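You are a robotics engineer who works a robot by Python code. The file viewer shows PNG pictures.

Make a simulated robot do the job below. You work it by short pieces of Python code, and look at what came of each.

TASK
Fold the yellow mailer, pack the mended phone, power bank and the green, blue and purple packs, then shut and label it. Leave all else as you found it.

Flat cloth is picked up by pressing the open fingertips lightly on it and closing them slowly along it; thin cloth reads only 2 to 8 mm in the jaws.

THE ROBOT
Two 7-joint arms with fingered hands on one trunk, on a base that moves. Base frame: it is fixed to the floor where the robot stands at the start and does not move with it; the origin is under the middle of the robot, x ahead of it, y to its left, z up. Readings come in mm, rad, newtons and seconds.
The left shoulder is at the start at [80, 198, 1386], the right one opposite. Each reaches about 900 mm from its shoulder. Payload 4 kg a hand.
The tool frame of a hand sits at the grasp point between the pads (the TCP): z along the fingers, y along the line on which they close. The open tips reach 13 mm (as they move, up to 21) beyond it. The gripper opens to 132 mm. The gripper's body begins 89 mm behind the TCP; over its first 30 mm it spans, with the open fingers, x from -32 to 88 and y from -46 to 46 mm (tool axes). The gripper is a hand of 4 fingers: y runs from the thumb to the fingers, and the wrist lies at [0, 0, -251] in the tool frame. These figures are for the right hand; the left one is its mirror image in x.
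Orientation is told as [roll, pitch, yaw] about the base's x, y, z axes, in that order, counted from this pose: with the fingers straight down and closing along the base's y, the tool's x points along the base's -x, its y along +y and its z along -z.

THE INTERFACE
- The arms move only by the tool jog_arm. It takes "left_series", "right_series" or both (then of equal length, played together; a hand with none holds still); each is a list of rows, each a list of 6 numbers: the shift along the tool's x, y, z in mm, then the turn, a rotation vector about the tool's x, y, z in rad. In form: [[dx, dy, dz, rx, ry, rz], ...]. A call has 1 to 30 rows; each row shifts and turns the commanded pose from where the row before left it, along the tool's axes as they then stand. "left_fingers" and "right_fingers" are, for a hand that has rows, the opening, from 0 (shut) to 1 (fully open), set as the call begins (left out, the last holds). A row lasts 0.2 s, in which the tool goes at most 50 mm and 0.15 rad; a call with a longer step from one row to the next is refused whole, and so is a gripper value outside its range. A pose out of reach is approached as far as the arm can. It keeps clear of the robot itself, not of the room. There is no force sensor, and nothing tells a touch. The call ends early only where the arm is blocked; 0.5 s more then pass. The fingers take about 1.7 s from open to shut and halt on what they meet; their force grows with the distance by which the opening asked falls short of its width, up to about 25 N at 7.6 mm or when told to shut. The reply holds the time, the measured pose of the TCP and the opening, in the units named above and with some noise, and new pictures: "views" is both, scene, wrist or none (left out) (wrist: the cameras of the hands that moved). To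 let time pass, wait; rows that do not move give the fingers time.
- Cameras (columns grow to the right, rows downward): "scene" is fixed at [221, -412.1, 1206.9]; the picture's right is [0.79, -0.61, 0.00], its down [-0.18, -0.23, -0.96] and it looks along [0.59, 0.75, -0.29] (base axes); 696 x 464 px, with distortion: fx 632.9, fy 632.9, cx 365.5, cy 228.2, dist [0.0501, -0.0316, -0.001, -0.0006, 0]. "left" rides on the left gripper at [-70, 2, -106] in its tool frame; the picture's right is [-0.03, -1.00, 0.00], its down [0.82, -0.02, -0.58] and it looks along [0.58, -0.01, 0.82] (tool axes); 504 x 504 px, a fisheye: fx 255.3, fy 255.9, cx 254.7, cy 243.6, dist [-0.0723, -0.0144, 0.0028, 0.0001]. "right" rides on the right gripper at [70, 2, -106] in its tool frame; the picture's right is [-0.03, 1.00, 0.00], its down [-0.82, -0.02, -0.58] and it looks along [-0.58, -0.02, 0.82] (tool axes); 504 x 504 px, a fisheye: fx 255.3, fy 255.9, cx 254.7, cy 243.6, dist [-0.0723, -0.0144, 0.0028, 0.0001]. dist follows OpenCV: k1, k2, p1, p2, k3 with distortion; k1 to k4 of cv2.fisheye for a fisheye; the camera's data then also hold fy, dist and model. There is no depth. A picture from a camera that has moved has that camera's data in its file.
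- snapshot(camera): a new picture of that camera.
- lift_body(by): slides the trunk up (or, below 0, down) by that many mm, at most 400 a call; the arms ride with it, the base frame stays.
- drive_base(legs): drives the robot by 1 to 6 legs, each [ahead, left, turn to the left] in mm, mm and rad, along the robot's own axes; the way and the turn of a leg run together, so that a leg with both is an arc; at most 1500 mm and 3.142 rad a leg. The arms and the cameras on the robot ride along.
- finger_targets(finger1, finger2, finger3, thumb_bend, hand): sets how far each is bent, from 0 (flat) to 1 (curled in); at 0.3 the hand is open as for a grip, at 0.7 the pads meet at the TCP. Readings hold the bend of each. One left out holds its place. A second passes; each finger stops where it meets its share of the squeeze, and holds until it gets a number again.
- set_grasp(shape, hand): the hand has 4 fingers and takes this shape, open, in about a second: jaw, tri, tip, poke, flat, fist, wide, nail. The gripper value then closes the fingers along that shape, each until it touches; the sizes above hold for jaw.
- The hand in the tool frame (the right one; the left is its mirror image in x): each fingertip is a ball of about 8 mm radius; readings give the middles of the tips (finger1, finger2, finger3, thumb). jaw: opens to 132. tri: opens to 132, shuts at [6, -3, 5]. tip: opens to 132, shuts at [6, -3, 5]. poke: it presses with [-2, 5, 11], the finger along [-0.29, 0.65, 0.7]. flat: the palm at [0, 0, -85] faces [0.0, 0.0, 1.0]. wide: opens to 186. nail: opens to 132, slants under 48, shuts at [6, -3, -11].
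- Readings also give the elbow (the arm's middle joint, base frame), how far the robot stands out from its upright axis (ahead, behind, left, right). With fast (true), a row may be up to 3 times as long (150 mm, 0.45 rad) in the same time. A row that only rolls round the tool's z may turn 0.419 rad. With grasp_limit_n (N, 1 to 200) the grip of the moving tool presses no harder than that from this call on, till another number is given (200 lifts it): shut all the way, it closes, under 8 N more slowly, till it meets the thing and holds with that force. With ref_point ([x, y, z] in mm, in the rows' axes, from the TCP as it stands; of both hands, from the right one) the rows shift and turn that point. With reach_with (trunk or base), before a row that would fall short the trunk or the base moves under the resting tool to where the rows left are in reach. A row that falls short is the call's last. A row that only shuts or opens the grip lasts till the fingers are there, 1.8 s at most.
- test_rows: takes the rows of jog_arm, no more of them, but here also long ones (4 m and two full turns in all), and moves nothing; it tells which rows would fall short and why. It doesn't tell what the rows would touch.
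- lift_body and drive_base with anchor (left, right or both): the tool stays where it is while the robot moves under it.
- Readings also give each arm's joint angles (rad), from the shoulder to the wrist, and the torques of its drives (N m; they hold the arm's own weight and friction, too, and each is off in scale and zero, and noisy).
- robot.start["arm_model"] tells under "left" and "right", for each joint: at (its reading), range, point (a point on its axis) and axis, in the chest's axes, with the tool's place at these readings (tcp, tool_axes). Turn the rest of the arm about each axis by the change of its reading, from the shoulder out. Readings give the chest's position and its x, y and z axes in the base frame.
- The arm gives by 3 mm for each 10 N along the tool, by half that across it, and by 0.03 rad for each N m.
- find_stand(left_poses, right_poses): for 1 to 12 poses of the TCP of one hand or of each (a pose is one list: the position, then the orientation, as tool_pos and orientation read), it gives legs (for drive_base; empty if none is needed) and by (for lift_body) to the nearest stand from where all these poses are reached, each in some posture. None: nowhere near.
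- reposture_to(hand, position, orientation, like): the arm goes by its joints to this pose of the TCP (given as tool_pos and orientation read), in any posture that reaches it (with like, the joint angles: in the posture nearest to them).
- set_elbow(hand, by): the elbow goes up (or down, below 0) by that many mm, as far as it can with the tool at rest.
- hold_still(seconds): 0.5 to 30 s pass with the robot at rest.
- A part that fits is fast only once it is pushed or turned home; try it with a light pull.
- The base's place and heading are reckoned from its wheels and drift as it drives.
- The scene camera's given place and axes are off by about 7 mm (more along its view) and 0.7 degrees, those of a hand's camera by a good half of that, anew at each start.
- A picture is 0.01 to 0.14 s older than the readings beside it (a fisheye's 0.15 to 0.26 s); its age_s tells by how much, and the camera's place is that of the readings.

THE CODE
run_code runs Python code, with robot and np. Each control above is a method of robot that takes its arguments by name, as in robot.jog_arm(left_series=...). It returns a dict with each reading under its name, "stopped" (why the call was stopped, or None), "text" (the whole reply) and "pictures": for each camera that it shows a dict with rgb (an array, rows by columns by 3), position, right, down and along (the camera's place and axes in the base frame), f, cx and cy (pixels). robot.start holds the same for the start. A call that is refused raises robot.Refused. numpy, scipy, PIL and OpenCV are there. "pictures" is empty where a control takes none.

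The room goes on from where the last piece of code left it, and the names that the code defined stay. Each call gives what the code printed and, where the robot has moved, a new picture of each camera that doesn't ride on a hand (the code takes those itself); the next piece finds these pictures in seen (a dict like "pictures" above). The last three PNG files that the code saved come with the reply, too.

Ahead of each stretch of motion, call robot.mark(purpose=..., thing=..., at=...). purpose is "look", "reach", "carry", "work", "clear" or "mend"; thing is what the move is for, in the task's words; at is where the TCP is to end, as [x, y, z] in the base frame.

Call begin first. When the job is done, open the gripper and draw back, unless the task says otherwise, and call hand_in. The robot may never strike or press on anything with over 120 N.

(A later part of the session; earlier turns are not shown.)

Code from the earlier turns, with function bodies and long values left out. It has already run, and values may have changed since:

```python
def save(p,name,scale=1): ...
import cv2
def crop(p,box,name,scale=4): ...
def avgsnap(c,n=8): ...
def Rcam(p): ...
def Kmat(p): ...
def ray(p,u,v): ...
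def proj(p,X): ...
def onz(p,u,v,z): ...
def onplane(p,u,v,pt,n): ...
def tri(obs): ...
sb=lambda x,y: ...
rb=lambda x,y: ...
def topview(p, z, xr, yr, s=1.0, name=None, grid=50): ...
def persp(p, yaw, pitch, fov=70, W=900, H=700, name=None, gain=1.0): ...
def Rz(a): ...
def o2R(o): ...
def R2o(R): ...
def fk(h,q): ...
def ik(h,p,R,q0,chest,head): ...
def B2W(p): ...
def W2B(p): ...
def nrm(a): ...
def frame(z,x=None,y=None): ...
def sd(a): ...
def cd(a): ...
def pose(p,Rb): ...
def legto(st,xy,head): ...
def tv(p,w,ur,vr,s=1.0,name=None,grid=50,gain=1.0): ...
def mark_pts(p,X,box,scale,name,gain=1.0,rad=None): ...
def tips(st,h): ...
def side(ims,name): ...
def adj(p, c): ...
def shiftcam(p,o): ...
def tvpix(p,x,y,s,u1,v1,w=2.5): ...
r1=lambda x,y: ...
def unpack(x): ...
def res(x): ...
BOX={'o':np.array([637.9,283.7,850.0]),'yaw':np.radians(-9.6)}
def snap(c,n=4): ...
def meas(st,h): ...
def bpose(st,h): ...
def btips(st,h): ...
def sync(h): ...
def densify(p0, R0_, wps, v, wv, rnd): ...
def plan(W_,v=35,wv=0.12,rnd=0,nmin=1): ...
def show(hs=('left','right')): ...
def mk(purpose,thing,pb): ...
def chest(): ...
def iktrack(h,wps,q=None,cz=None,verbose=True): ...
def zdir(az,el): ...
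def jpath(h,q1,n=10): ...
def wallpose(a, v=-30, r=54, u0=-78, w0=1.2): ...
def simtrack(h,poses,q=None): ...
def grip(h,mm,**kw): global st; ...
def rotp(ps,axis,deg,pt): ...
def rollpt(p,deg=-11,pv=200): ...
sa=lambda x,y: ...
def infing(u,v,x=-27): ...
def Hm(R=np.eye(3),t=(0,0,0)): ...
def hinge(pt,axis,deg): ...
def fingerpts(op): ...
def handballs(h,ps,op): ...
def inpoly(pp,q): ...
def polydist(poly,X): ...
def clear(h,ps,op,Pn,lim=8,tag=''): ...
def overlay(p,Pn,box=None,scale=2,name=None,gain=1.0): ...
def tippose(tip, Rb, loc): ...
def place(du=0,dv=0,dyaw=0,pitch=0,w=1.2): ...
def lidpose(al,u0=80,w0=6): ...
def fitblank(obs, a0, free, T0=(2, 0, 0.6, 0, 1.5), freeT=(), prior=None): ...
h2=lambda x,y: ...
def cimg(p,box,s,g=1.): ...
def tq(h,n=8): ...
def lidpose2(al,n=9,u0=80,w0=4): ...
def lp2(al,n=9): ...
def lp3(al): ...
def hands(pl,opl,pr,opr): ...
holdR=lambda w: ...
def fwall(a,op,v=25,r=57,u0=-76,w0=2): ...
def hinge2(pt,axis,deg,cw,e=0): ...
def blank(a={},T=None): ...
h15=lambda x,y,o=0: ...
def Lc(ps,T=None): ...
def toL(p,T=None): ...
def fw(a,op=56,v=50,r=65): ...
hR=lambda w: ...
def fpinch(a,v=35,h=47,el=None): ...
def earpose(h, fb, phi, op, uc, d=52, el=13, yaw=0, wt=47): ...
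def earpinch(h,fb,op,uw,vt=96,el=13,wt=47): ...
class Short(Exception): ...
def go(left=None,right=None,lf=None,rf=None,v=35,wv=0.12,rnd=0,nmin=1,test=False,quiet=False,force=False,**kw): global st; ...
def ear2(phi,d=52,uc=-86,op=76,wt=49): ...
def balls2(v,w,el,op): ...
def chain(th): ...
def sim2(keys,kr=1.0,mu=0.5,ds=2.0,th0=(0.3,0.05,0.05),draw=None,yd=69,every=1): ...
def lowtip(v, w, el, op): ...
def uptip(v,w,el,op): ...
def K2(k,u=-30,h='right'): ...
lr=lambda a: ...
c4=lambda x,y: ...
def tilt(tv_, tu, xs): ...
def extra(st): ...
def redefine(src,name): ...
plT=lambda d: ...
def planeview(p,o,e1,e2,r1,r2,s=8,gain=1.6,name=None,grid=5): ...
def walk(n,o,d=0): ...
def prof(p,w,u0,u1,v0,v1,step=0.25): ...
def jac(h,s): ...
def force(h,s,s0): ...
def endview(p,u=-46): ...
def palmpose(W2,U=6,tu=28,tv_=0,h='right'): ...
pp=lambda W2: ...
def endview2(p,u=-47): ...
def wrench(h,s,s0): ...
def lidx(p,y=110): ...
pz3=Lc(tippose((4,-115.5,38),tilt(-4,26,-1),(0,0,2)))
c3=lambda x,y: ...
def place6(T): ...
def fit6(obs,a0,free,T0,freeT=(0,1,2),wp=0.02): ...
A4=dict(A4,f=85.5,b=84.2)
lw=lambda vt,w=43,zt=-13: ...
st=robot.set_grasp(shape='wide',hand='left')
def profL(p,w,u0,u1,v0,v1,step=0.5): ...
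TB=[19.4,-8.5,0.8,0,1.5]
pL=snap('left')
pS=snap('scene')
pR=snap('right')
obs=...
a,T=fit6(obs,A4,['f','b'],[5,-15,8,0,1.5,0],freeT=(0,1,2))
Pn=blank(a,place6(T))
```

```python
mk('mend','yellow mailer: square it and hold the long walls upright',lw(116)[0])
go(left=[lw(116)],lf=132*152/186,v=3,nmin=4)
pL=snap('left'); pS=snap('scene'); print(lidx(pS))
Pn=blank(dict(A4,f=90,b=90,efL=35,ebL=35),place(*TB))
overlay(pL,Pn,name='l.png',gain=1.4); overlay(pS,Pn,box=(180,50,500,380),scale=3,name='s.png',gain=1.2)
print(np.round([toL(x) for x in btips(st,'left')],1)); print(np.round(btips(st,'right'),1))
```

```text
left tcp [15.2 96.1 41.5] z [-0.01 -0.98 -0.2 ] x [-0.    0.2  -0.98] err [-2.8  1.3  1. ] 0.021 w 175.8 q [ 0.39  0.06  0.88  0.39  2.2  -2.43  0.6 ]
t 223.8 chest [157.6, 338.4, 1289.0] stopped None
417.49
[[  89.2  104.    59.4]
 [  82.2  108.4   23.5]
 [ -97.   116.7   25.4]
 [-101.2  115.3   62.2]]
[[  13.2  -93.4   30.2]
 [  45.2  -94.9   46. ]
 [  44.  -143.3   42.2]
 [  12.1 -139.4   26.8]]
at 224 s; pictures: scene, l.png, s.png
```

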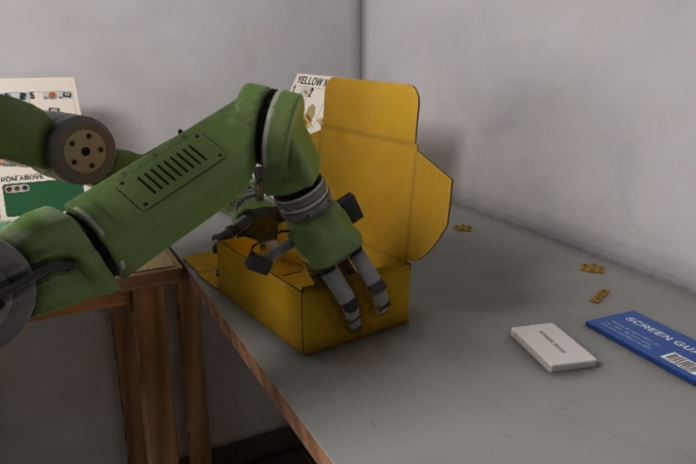

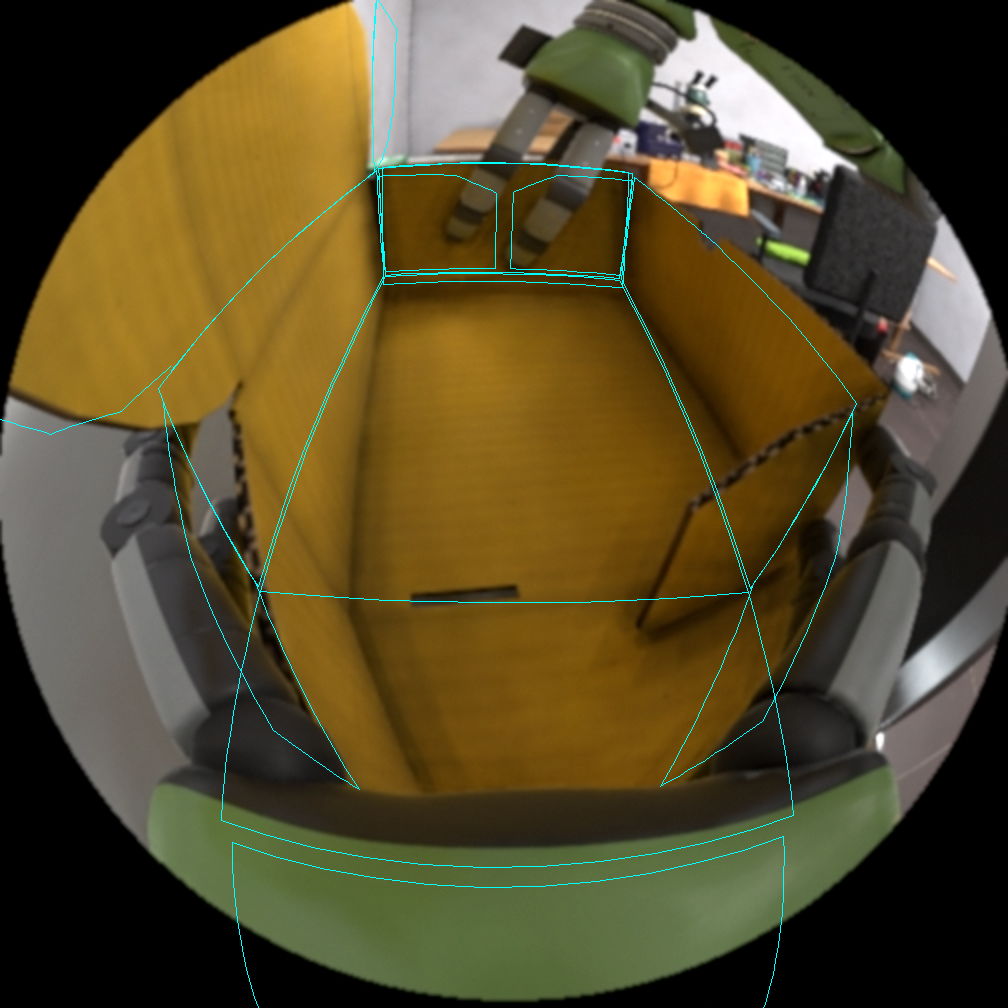

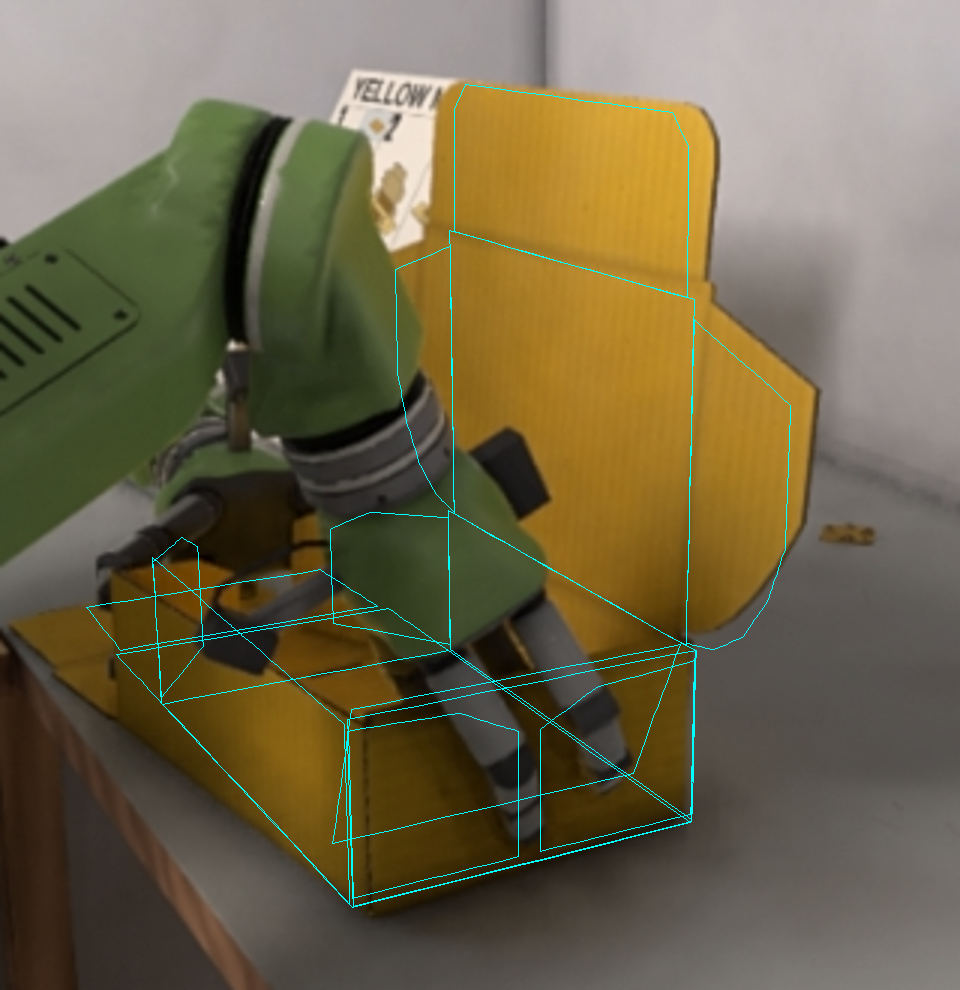

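```python
mk('mend','yellow mailer: square it',lw(116)[0])
st=robot.jog_arm(right_series=[[0]*6]*4,left_series=[[0]*6]*4,right_fingers=16/132,left_fingers=1.0)
st=robot.jog_arm(right_series=[[0]*6]*2,left_series=[[0]*6]*2)
pL=snap('left'); pS=snap('scene'); print(lidx(pS)); show()
overlay(pL,Pn,name='l.png',gain=1.4); overlay(pS,Pn,box=(180,50,500,380),scale=3,name='s.png',gain=1.2)
print(np.round([toL(x) for x in btips(st,'left')],1)); print(np.round(btips(st,'right'),1))
```

```text
413.13
left tcp [15.9 95.4 41.5] z [-0.   -0.98 -0.19] x [-0.    0.19 -0.98] err [-2.   0.7  1. ] 0.019 w 186.0 q [ 0.39  0.06  0.88  0.38  2.2  -2.43  0.59]
right tcp [  25.4 -117.8   38.6] z [ 0.43  0.06 -0.9 ] x [-0.9   0.03 -0.43] err [-1.6 -1.7 -1.2] 0.006 w 21.6 q [-0.28 -0.53  1.12  1.39  0.53 -1.86 -0.7 ]
t 226.6 chest [157.9, 338.5, 1288.9] stopped None
[[ 100.5  111.5   61.7]
 [ 100.7  117.5   25.8]
 [-103.4  121.    26.2]
 [-104.6  116.9   63.5]]
[[   8.7 -113.4   33. ]
 [  42.3 -108.2   45.4]
 [  42.3 -127.8   43.8]
 [  10.2 -133.3   26.8]]
at 227 s; pictures: scene, l.png, s.png
```

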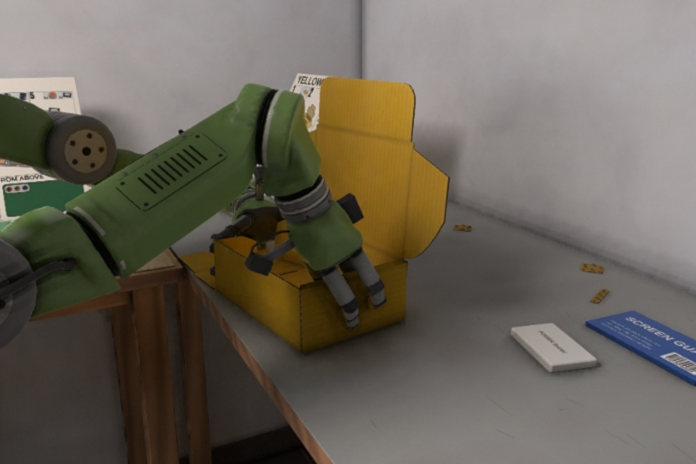

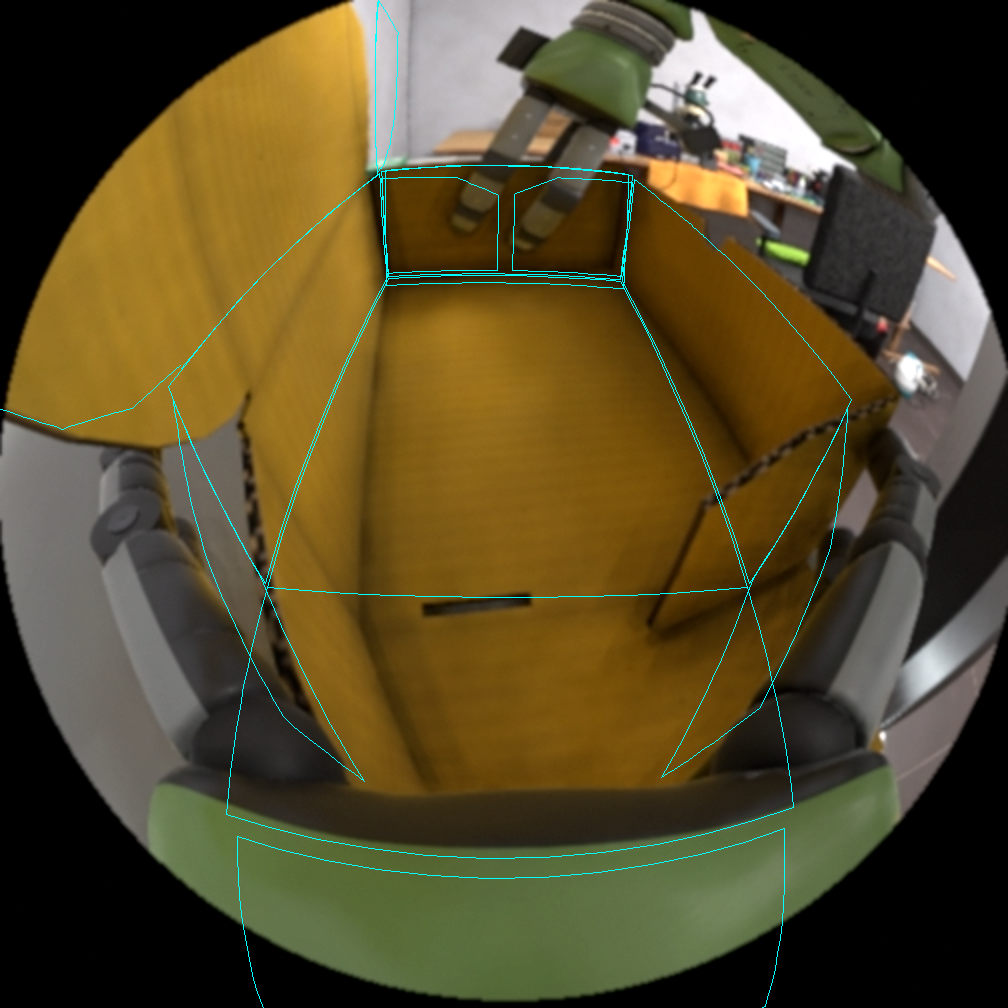

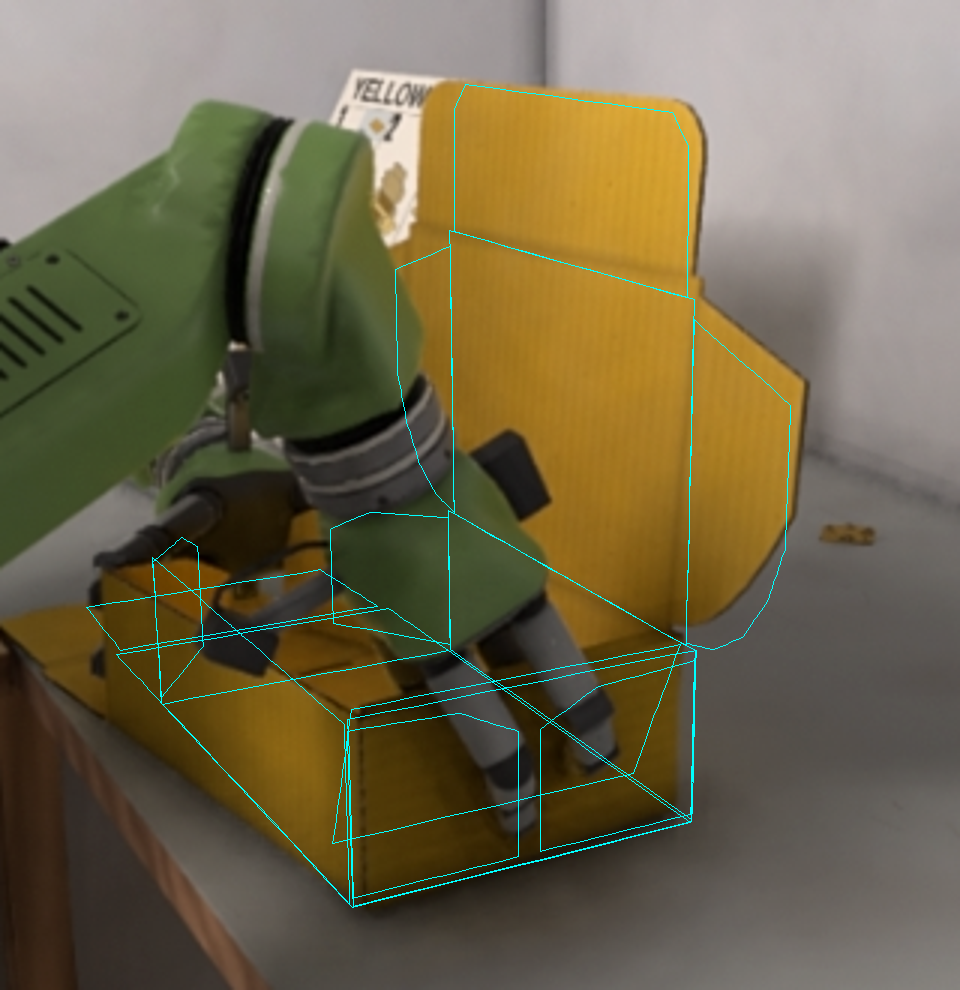

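```python
pr9=rotp(pz3,(0,0,1),-8,np.array([25,-120,30.])); pr9=(pr9[0]-[0,0,3],pr9[1])
mk('mend','yellow mailer: square it',pr9[0])
go(right=[pr9],wv=0.035)
pL=snap('left'); pS=snap('scene'); pR=snap('right'); print(lidx(pS))
overlay(pL,Pn,name='l.png',gain=1.4); overlay(pS,Pn,box=(180,50,500,380),scale=3,name='s.png',gain=1.2); overlay(pR,Pn,name='r.png',gain=1.4)
print(np.round(btips(st,'left'),1)); print(np.round(btips(st,'right'),1))
```

```text
right tcp [  26.5 -117.6   37.4] z [ 0.44 -0.   -0.9 ] x [-0.89  0.15 -0.44] err [-1.  -1.2  0.6] 0.013 w 22.2 q [-0.33 -0.52  1.13  1.36  0.45 -1.87 -0.53]
t 228.1 chest [157.5, 338.4, 1289.0] stopped None
413.85
[[118.6 104.3  62.3]
 [118.8 110.4  26.4]
 [-85.3 111.2  26.7]
 [-84.6 107.4  63.6]]
[[   9.3 -113.2   32.7]
 [  44.6 -108.5   44.3]
 [  42.4 -129.1   42.9]
 [   9.7 -132.8   25. ]]
at 228 s; pictures: scene, l.png, s.png, r.png
```

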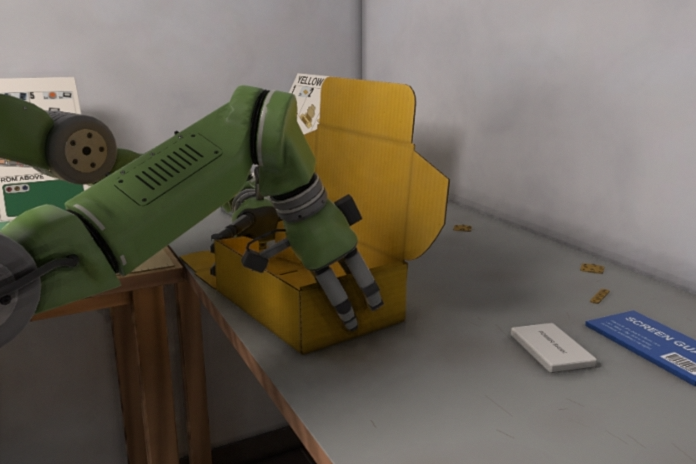

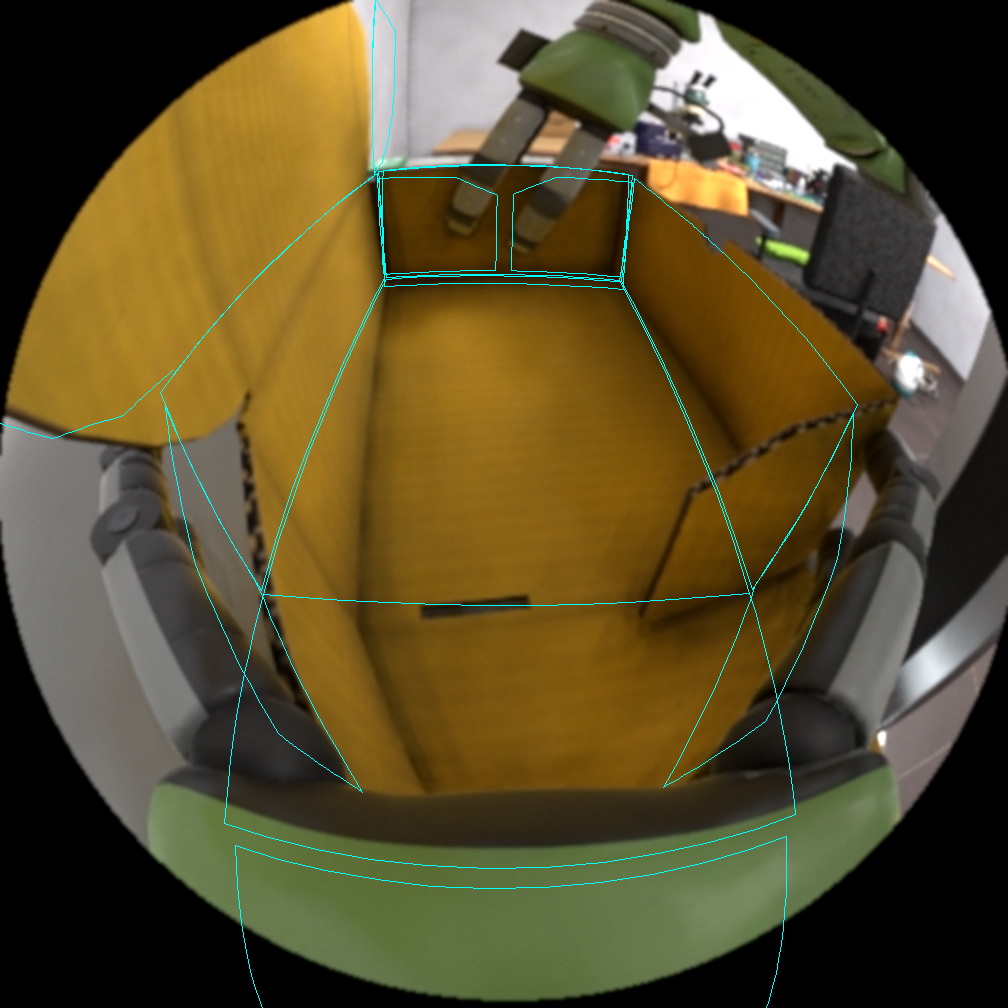

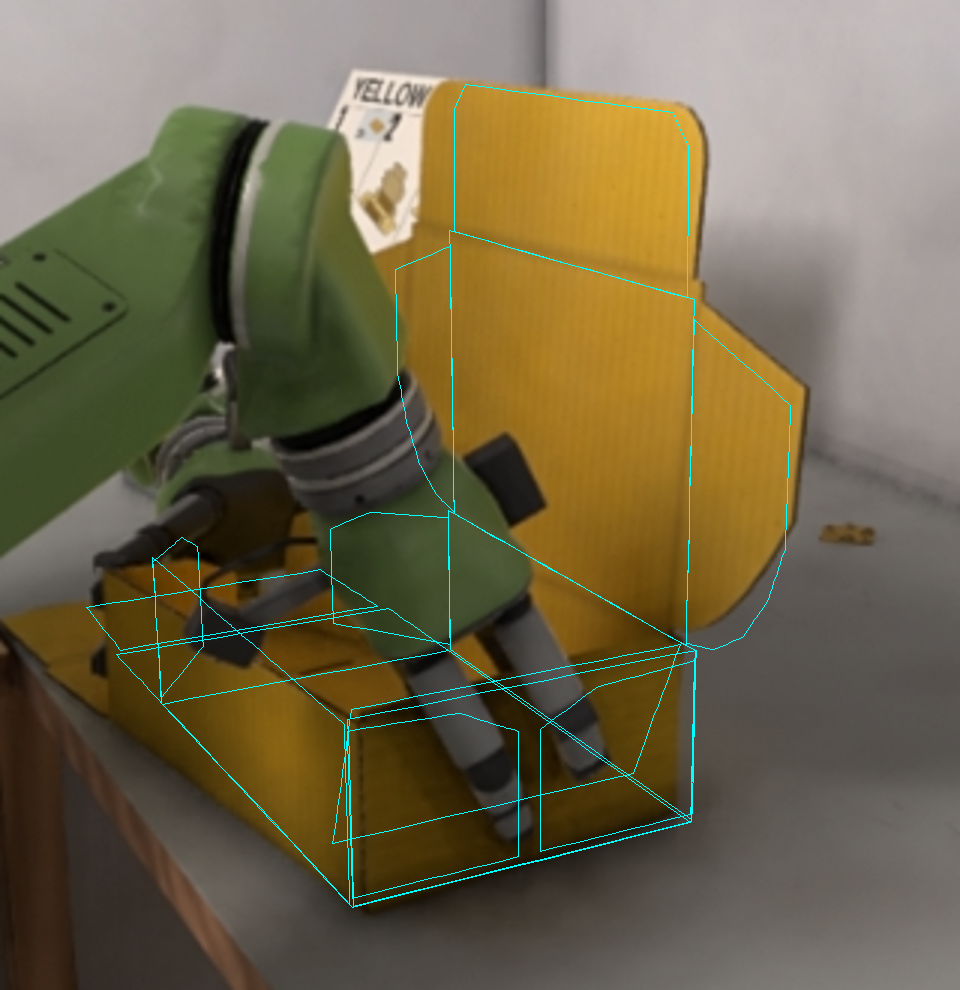

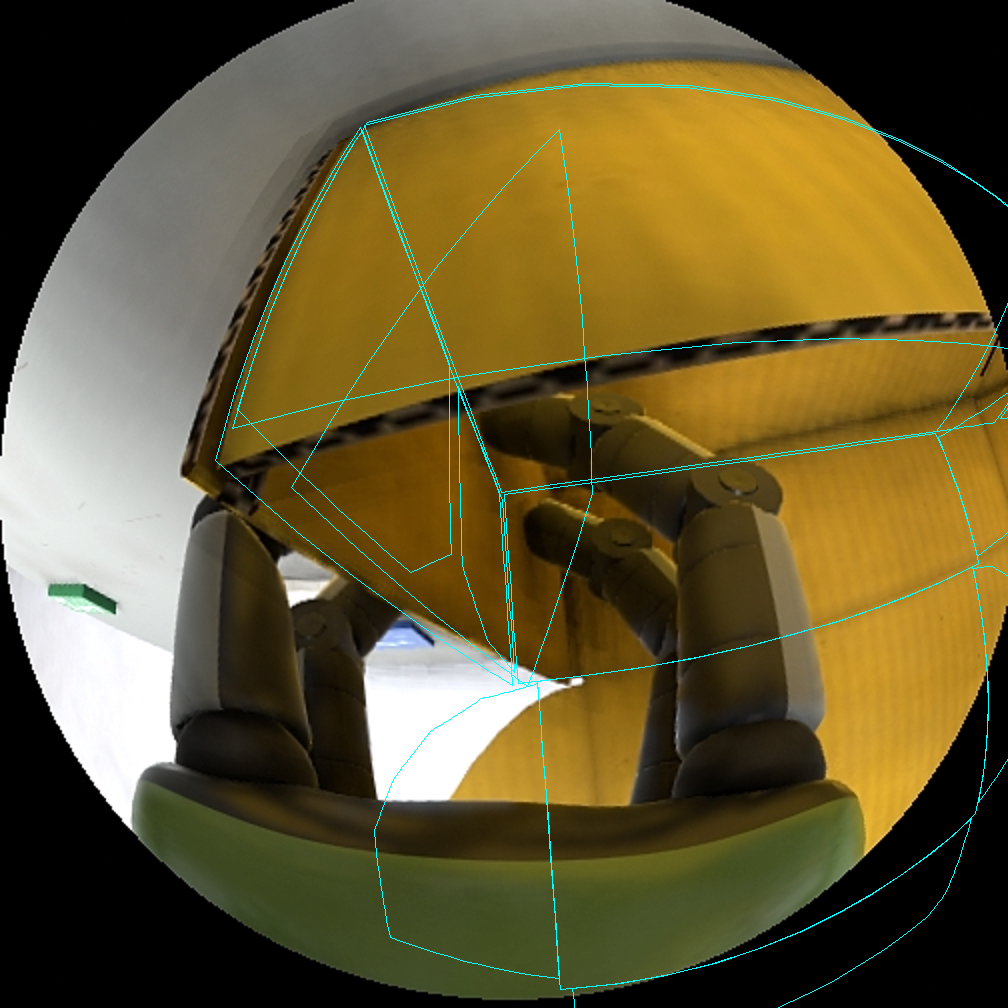

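```python
TB=[19.4,-3,0.8,0,1.5]
mk('mend','yellow mailer: free the back ear',lw(176)[0])
go(left=[lw(176)],v=14)
pL=snap('left'); pS=snap('scene'); pR=snap('right'); print(lidx(pS))
Pn=blank(dict(A4,f=88,b=87,efL=15,ebL=0,iR=180),place(*TB))
overlay(pL,Pn,name='l.png',gain=1.4); overlay(pS,Pn,box=(180,50,500,380),scale=3,name='s.png',gain=1.2); overlay(pR,Pn,name='r.png',gain=1.4)
print(np.round(btips(st,'left'),1)); print(np.round(btips(st,'right'),1))
```

```text
left tcp [ 14.8 160.8  41.4] z [ 0.02 -0.98 -0.19] x [-0.01  0.19 -0.98] err [-2.3  0.6  0.9] 0.005 w 184.9 q [ 0.52  0.21  0.81  0.25  2.27 -2.6   0.63]
t 229.8 chest [157.3, 339.9, 1289.5] stopped None
419.47
[[114.4 169.4  60.6]
 [117.  178.   25.6]
 [-87.1 174.3  26.3]
 [-86.3 169.2  63.2]]
[[  10.1 -106.6   32.1]
 [  44.6 -106.    43.8]
 [  42.  -126.1   43.2]
 [   9.8 -125.7   26.4]]
at 230 s; pictures: scene, l.png, s.png, r.png
```

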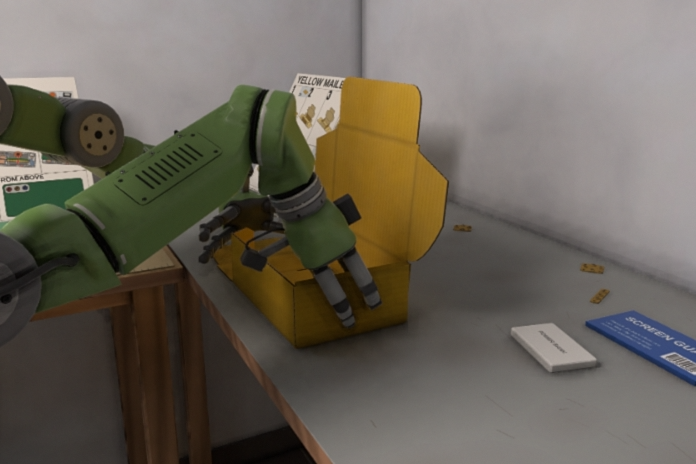

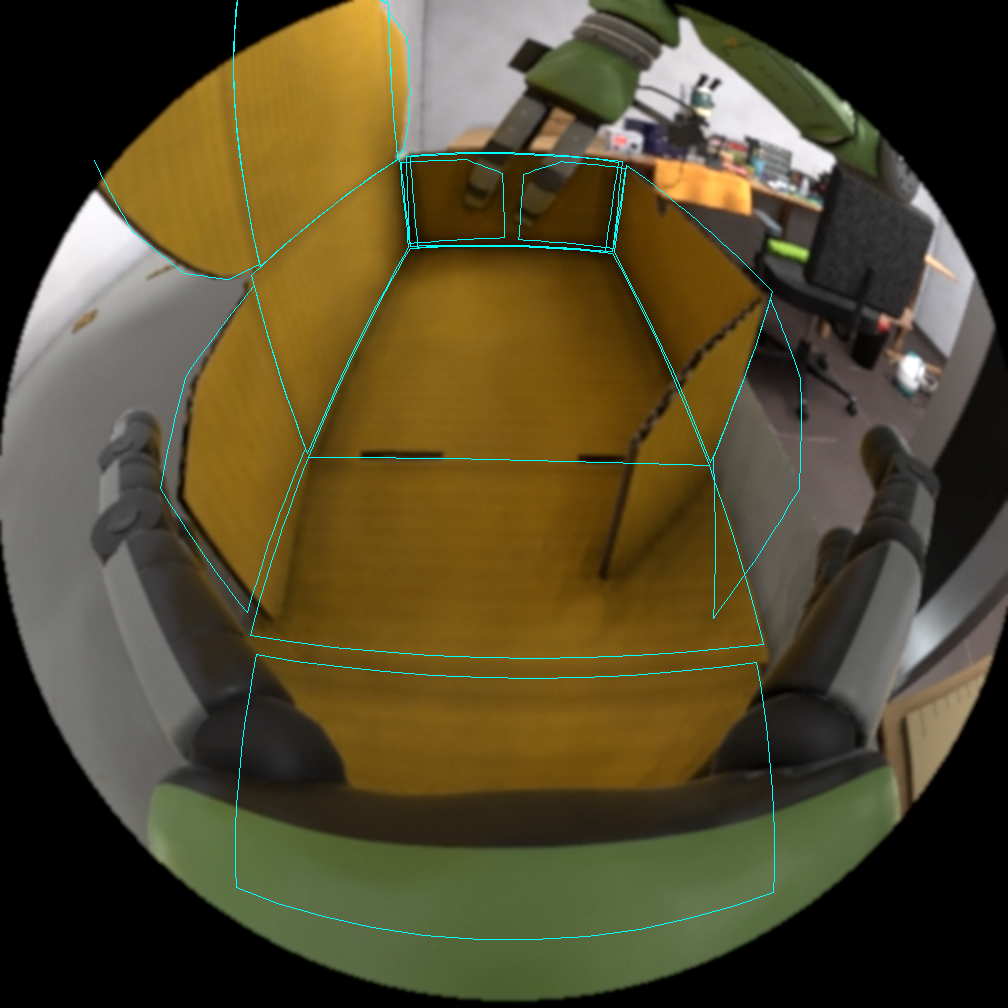

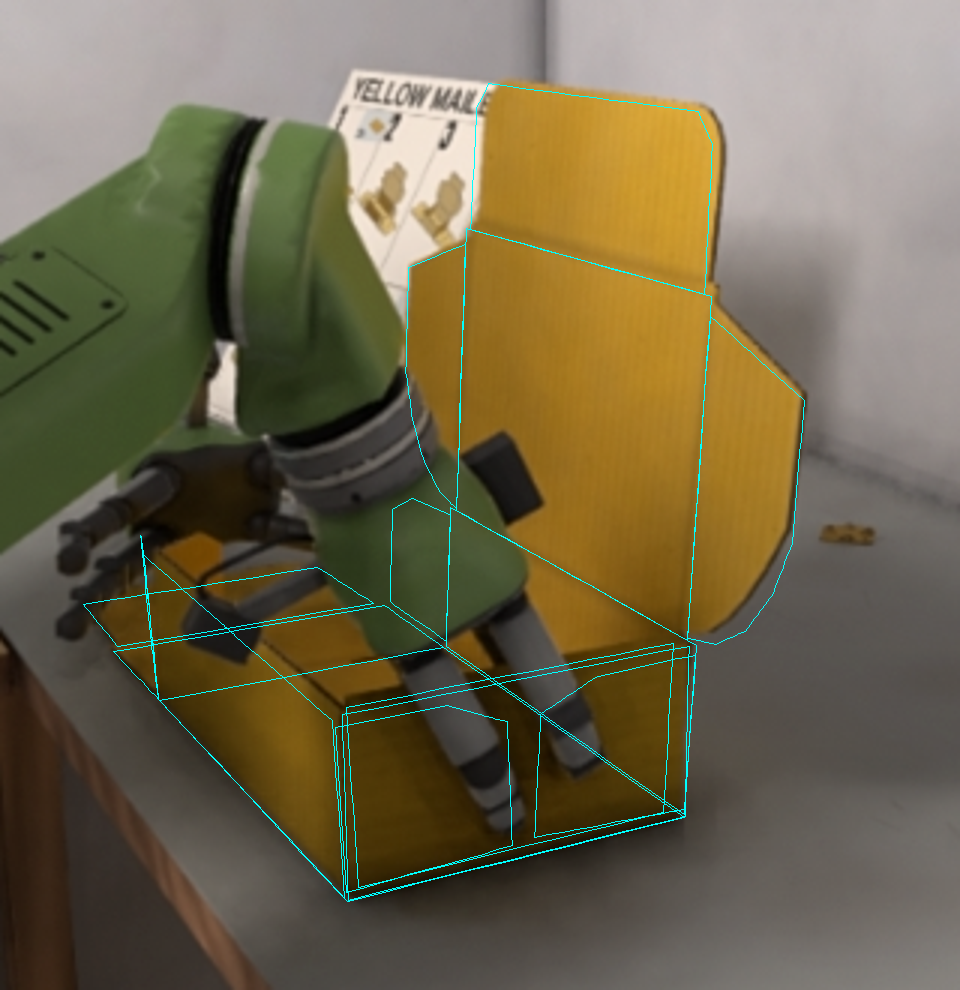

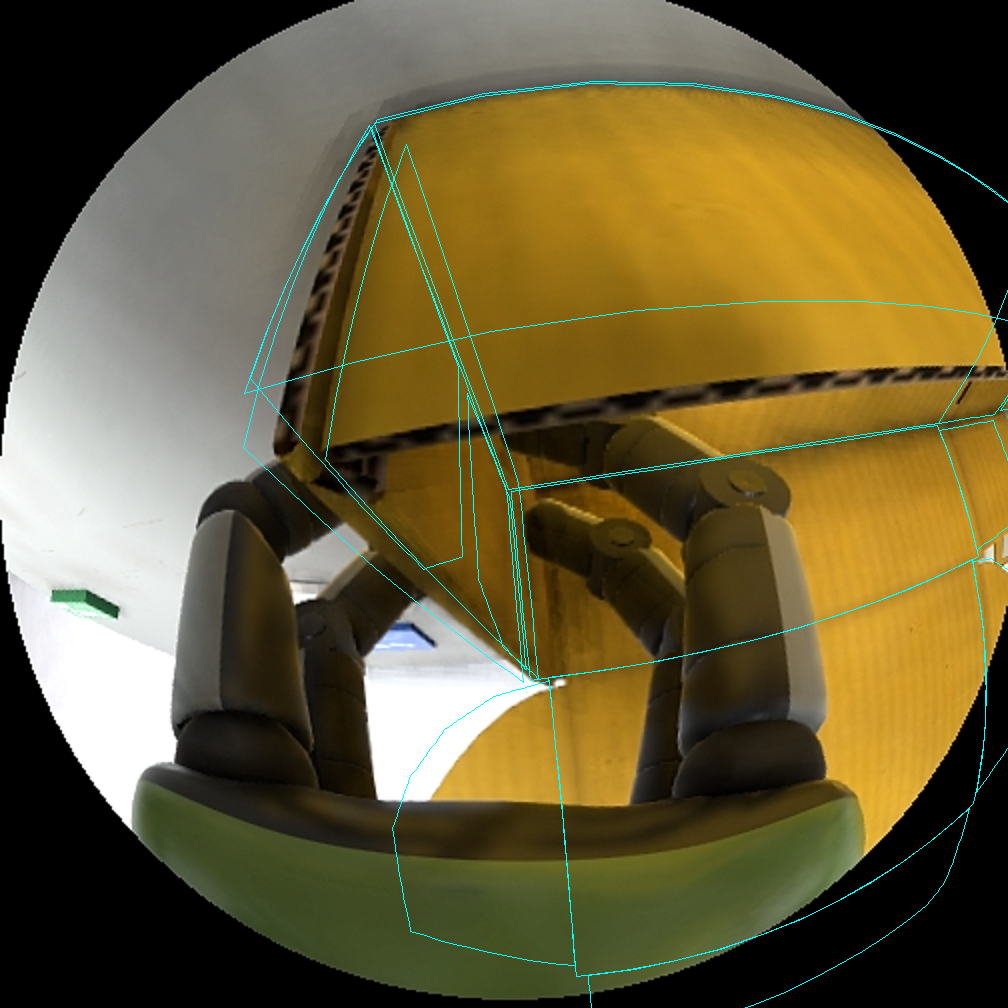

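```python
RL=frame(zdir(-90,13),x=(0,0,-1))
le=lambda vt,w=48:Lc(tippose((0,vt,w),RL,(0,0,5)))
mk('work','yellow mailer: fold both left ears in',le(81)[0])
go(left=[le(163)],right=[(pr9[0]-[0,0,8],pr9[1])],lf=132*76/186,v=3,nmin=7,quiet=True)
print(np.round([toL(x) for x in btips(st,'left')],1))
pL=snap('left',2); im1=overlay(pL,Pn,gain=1.4,scale=1.4)
tp=np.array([toL(x) for x in btips(st,'left')])
if np.abs(tp[:,0]).max()<62:
    go(left=[le(125),le(82)],v=14)
pL=snap('left'); pS=snap('scene'); print(lidx(pS))
Pn=blank(dict(A4,f=88,b=87,efL=143,ebL=143,iR=180),place(*TB))
side([im1,overlay(pL,Pn,gain=1.4,scale=1.4)],'l.png'); overlay(pS,Pn,box=(180,50,500,380),scale=3,name='s.png',gain=1.2)
print(np.round([toL(x) for x in btips(st,'left')],1))
```

```text
[[ 95.1 173.7  68.6]
 [ 83.  173.1  32.1]
 [-48.8 166.2  31.8]
 [-67.9 157.7  66.9]]
418.59
[[ 95.1 173.7  68.6]
 [ 83.  173.1  32.1]
 [-48.8 166.2  31.8]
 [-67.9 157.7  66.9]]
at 233 s; pictures: scene, l.png, s.png
```

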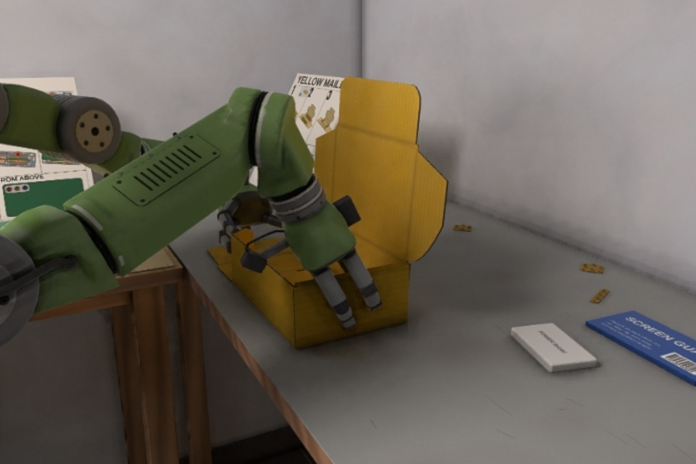

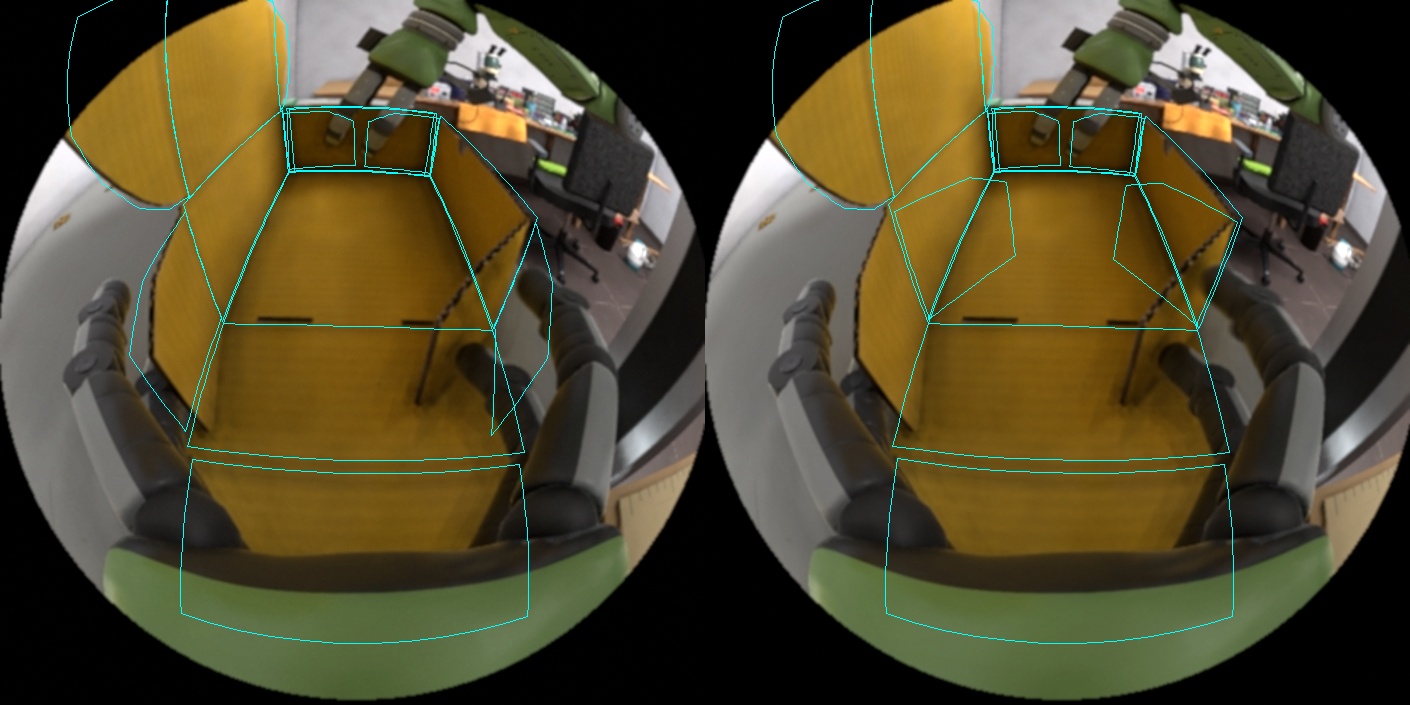

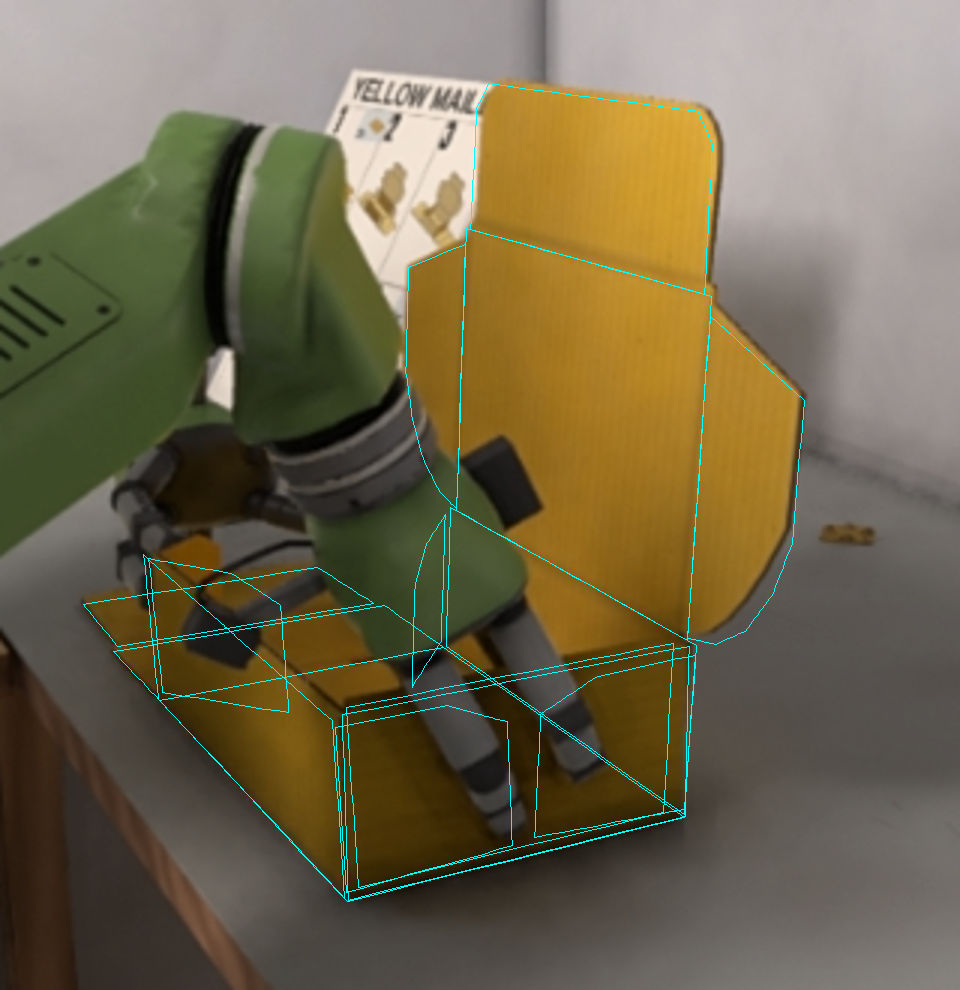

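```python
st=robot.jog_arm(left_series=[[0]*6]*3)
print(st['left_gripper_width'],st['left_bend']); print(np.round([toL(x) for x in btips(st,'left')],1))
pL=snap('left'); overlay(pL,Pn,gain=1.4,name='l.png');
```

```text
75.2 [0.47, 0.47, 0.45, 0.47]
[[ 43.4 159.5  66.4]
 [ 42.7 167.3  30.6]
 [-51.1 166.6  31.1]
 [-47.  158.2  66.1]]
at 235 s; pictures: scene, l.png
```

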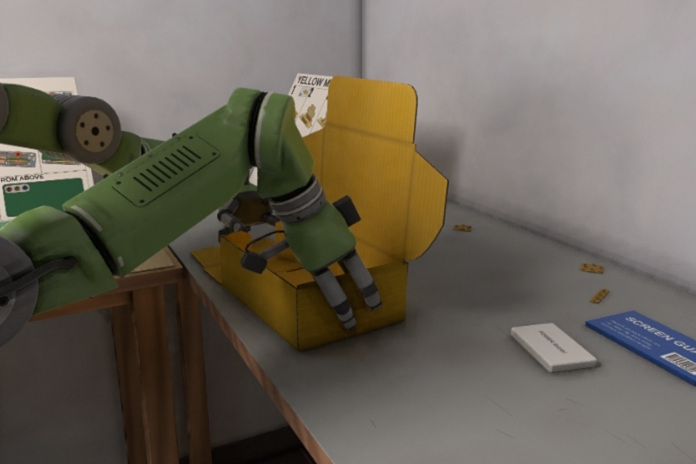

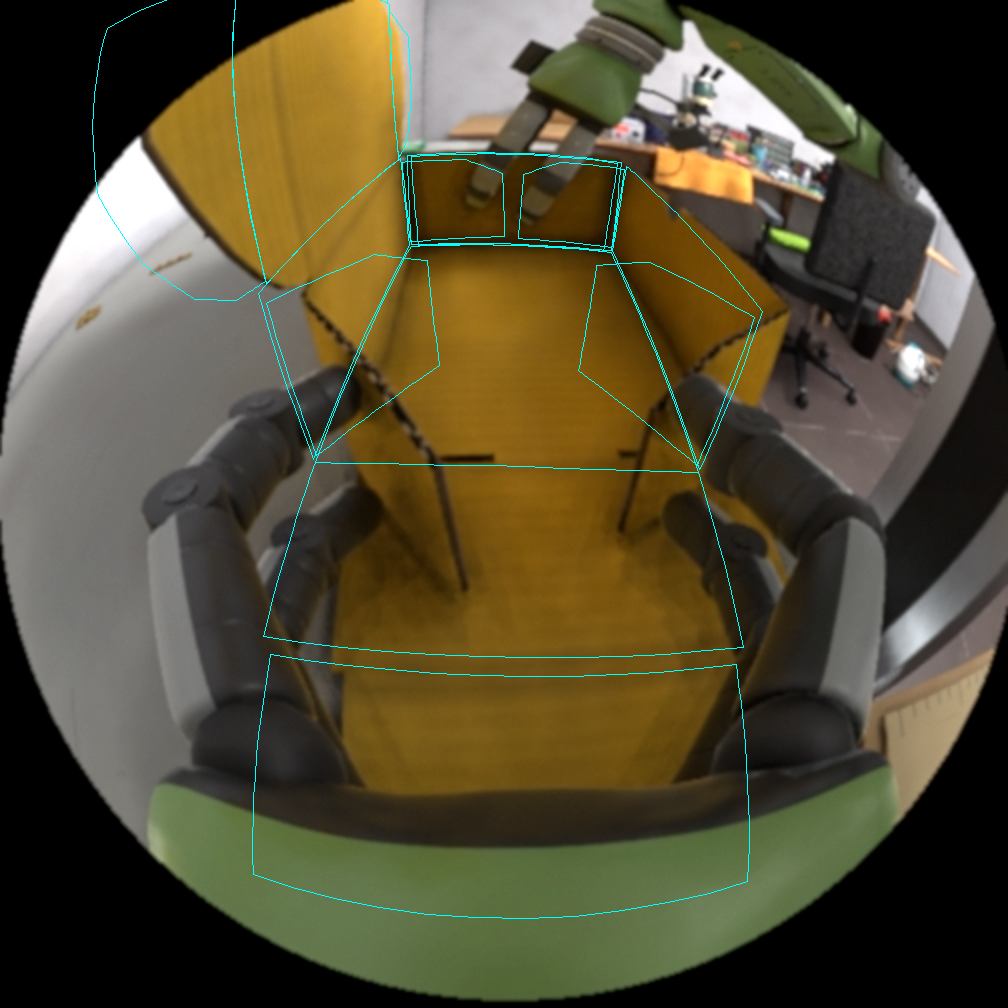

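```python
le=lambda vt,u=0,w=48:Lc(tippose((u,vt,w),RL,(0,0,5)))
go(left=[le(148,-10),le(125,-10),le(100,-6)],v=14,rnd=8)
pL=snap('left'); pS=snap('scene'); print(lidx(pS))
Pn=blank(dict(A4,f=88,b=87,efL=125,ebL=125,iR=180),place(*TB))
overlay(pL,Pn,gain=1.4,name='l.png'); overlay(pS,Pn,box=(180,50,500,380),scale=3,name='s.png',gain=1.2)
print(np.round([toL(x) for x in btips(st,'left')],1))
```

```text
left tcp [ 10.5 102.5  49.6] z [ 0.01 -0.97 -0.23] x [-0.01  0.23 -0.97] err [-1.5  0.7  0.5] 0.006 w 75.1 q [ 0.41 -0.02  0.99  0.39  2.18 -2.43  0.63]
t 236.5 chest [156.1, 339.2, 1288.7] stopped None
419.06
[[ 36.9  96.9  65.5]
 [ 39.1 104.   30.4]
 [-54.6 104.6  30.5]
 [-52.9  96.3  66.3]]
at 236 s; pictures: scene, l.png, s.png
```

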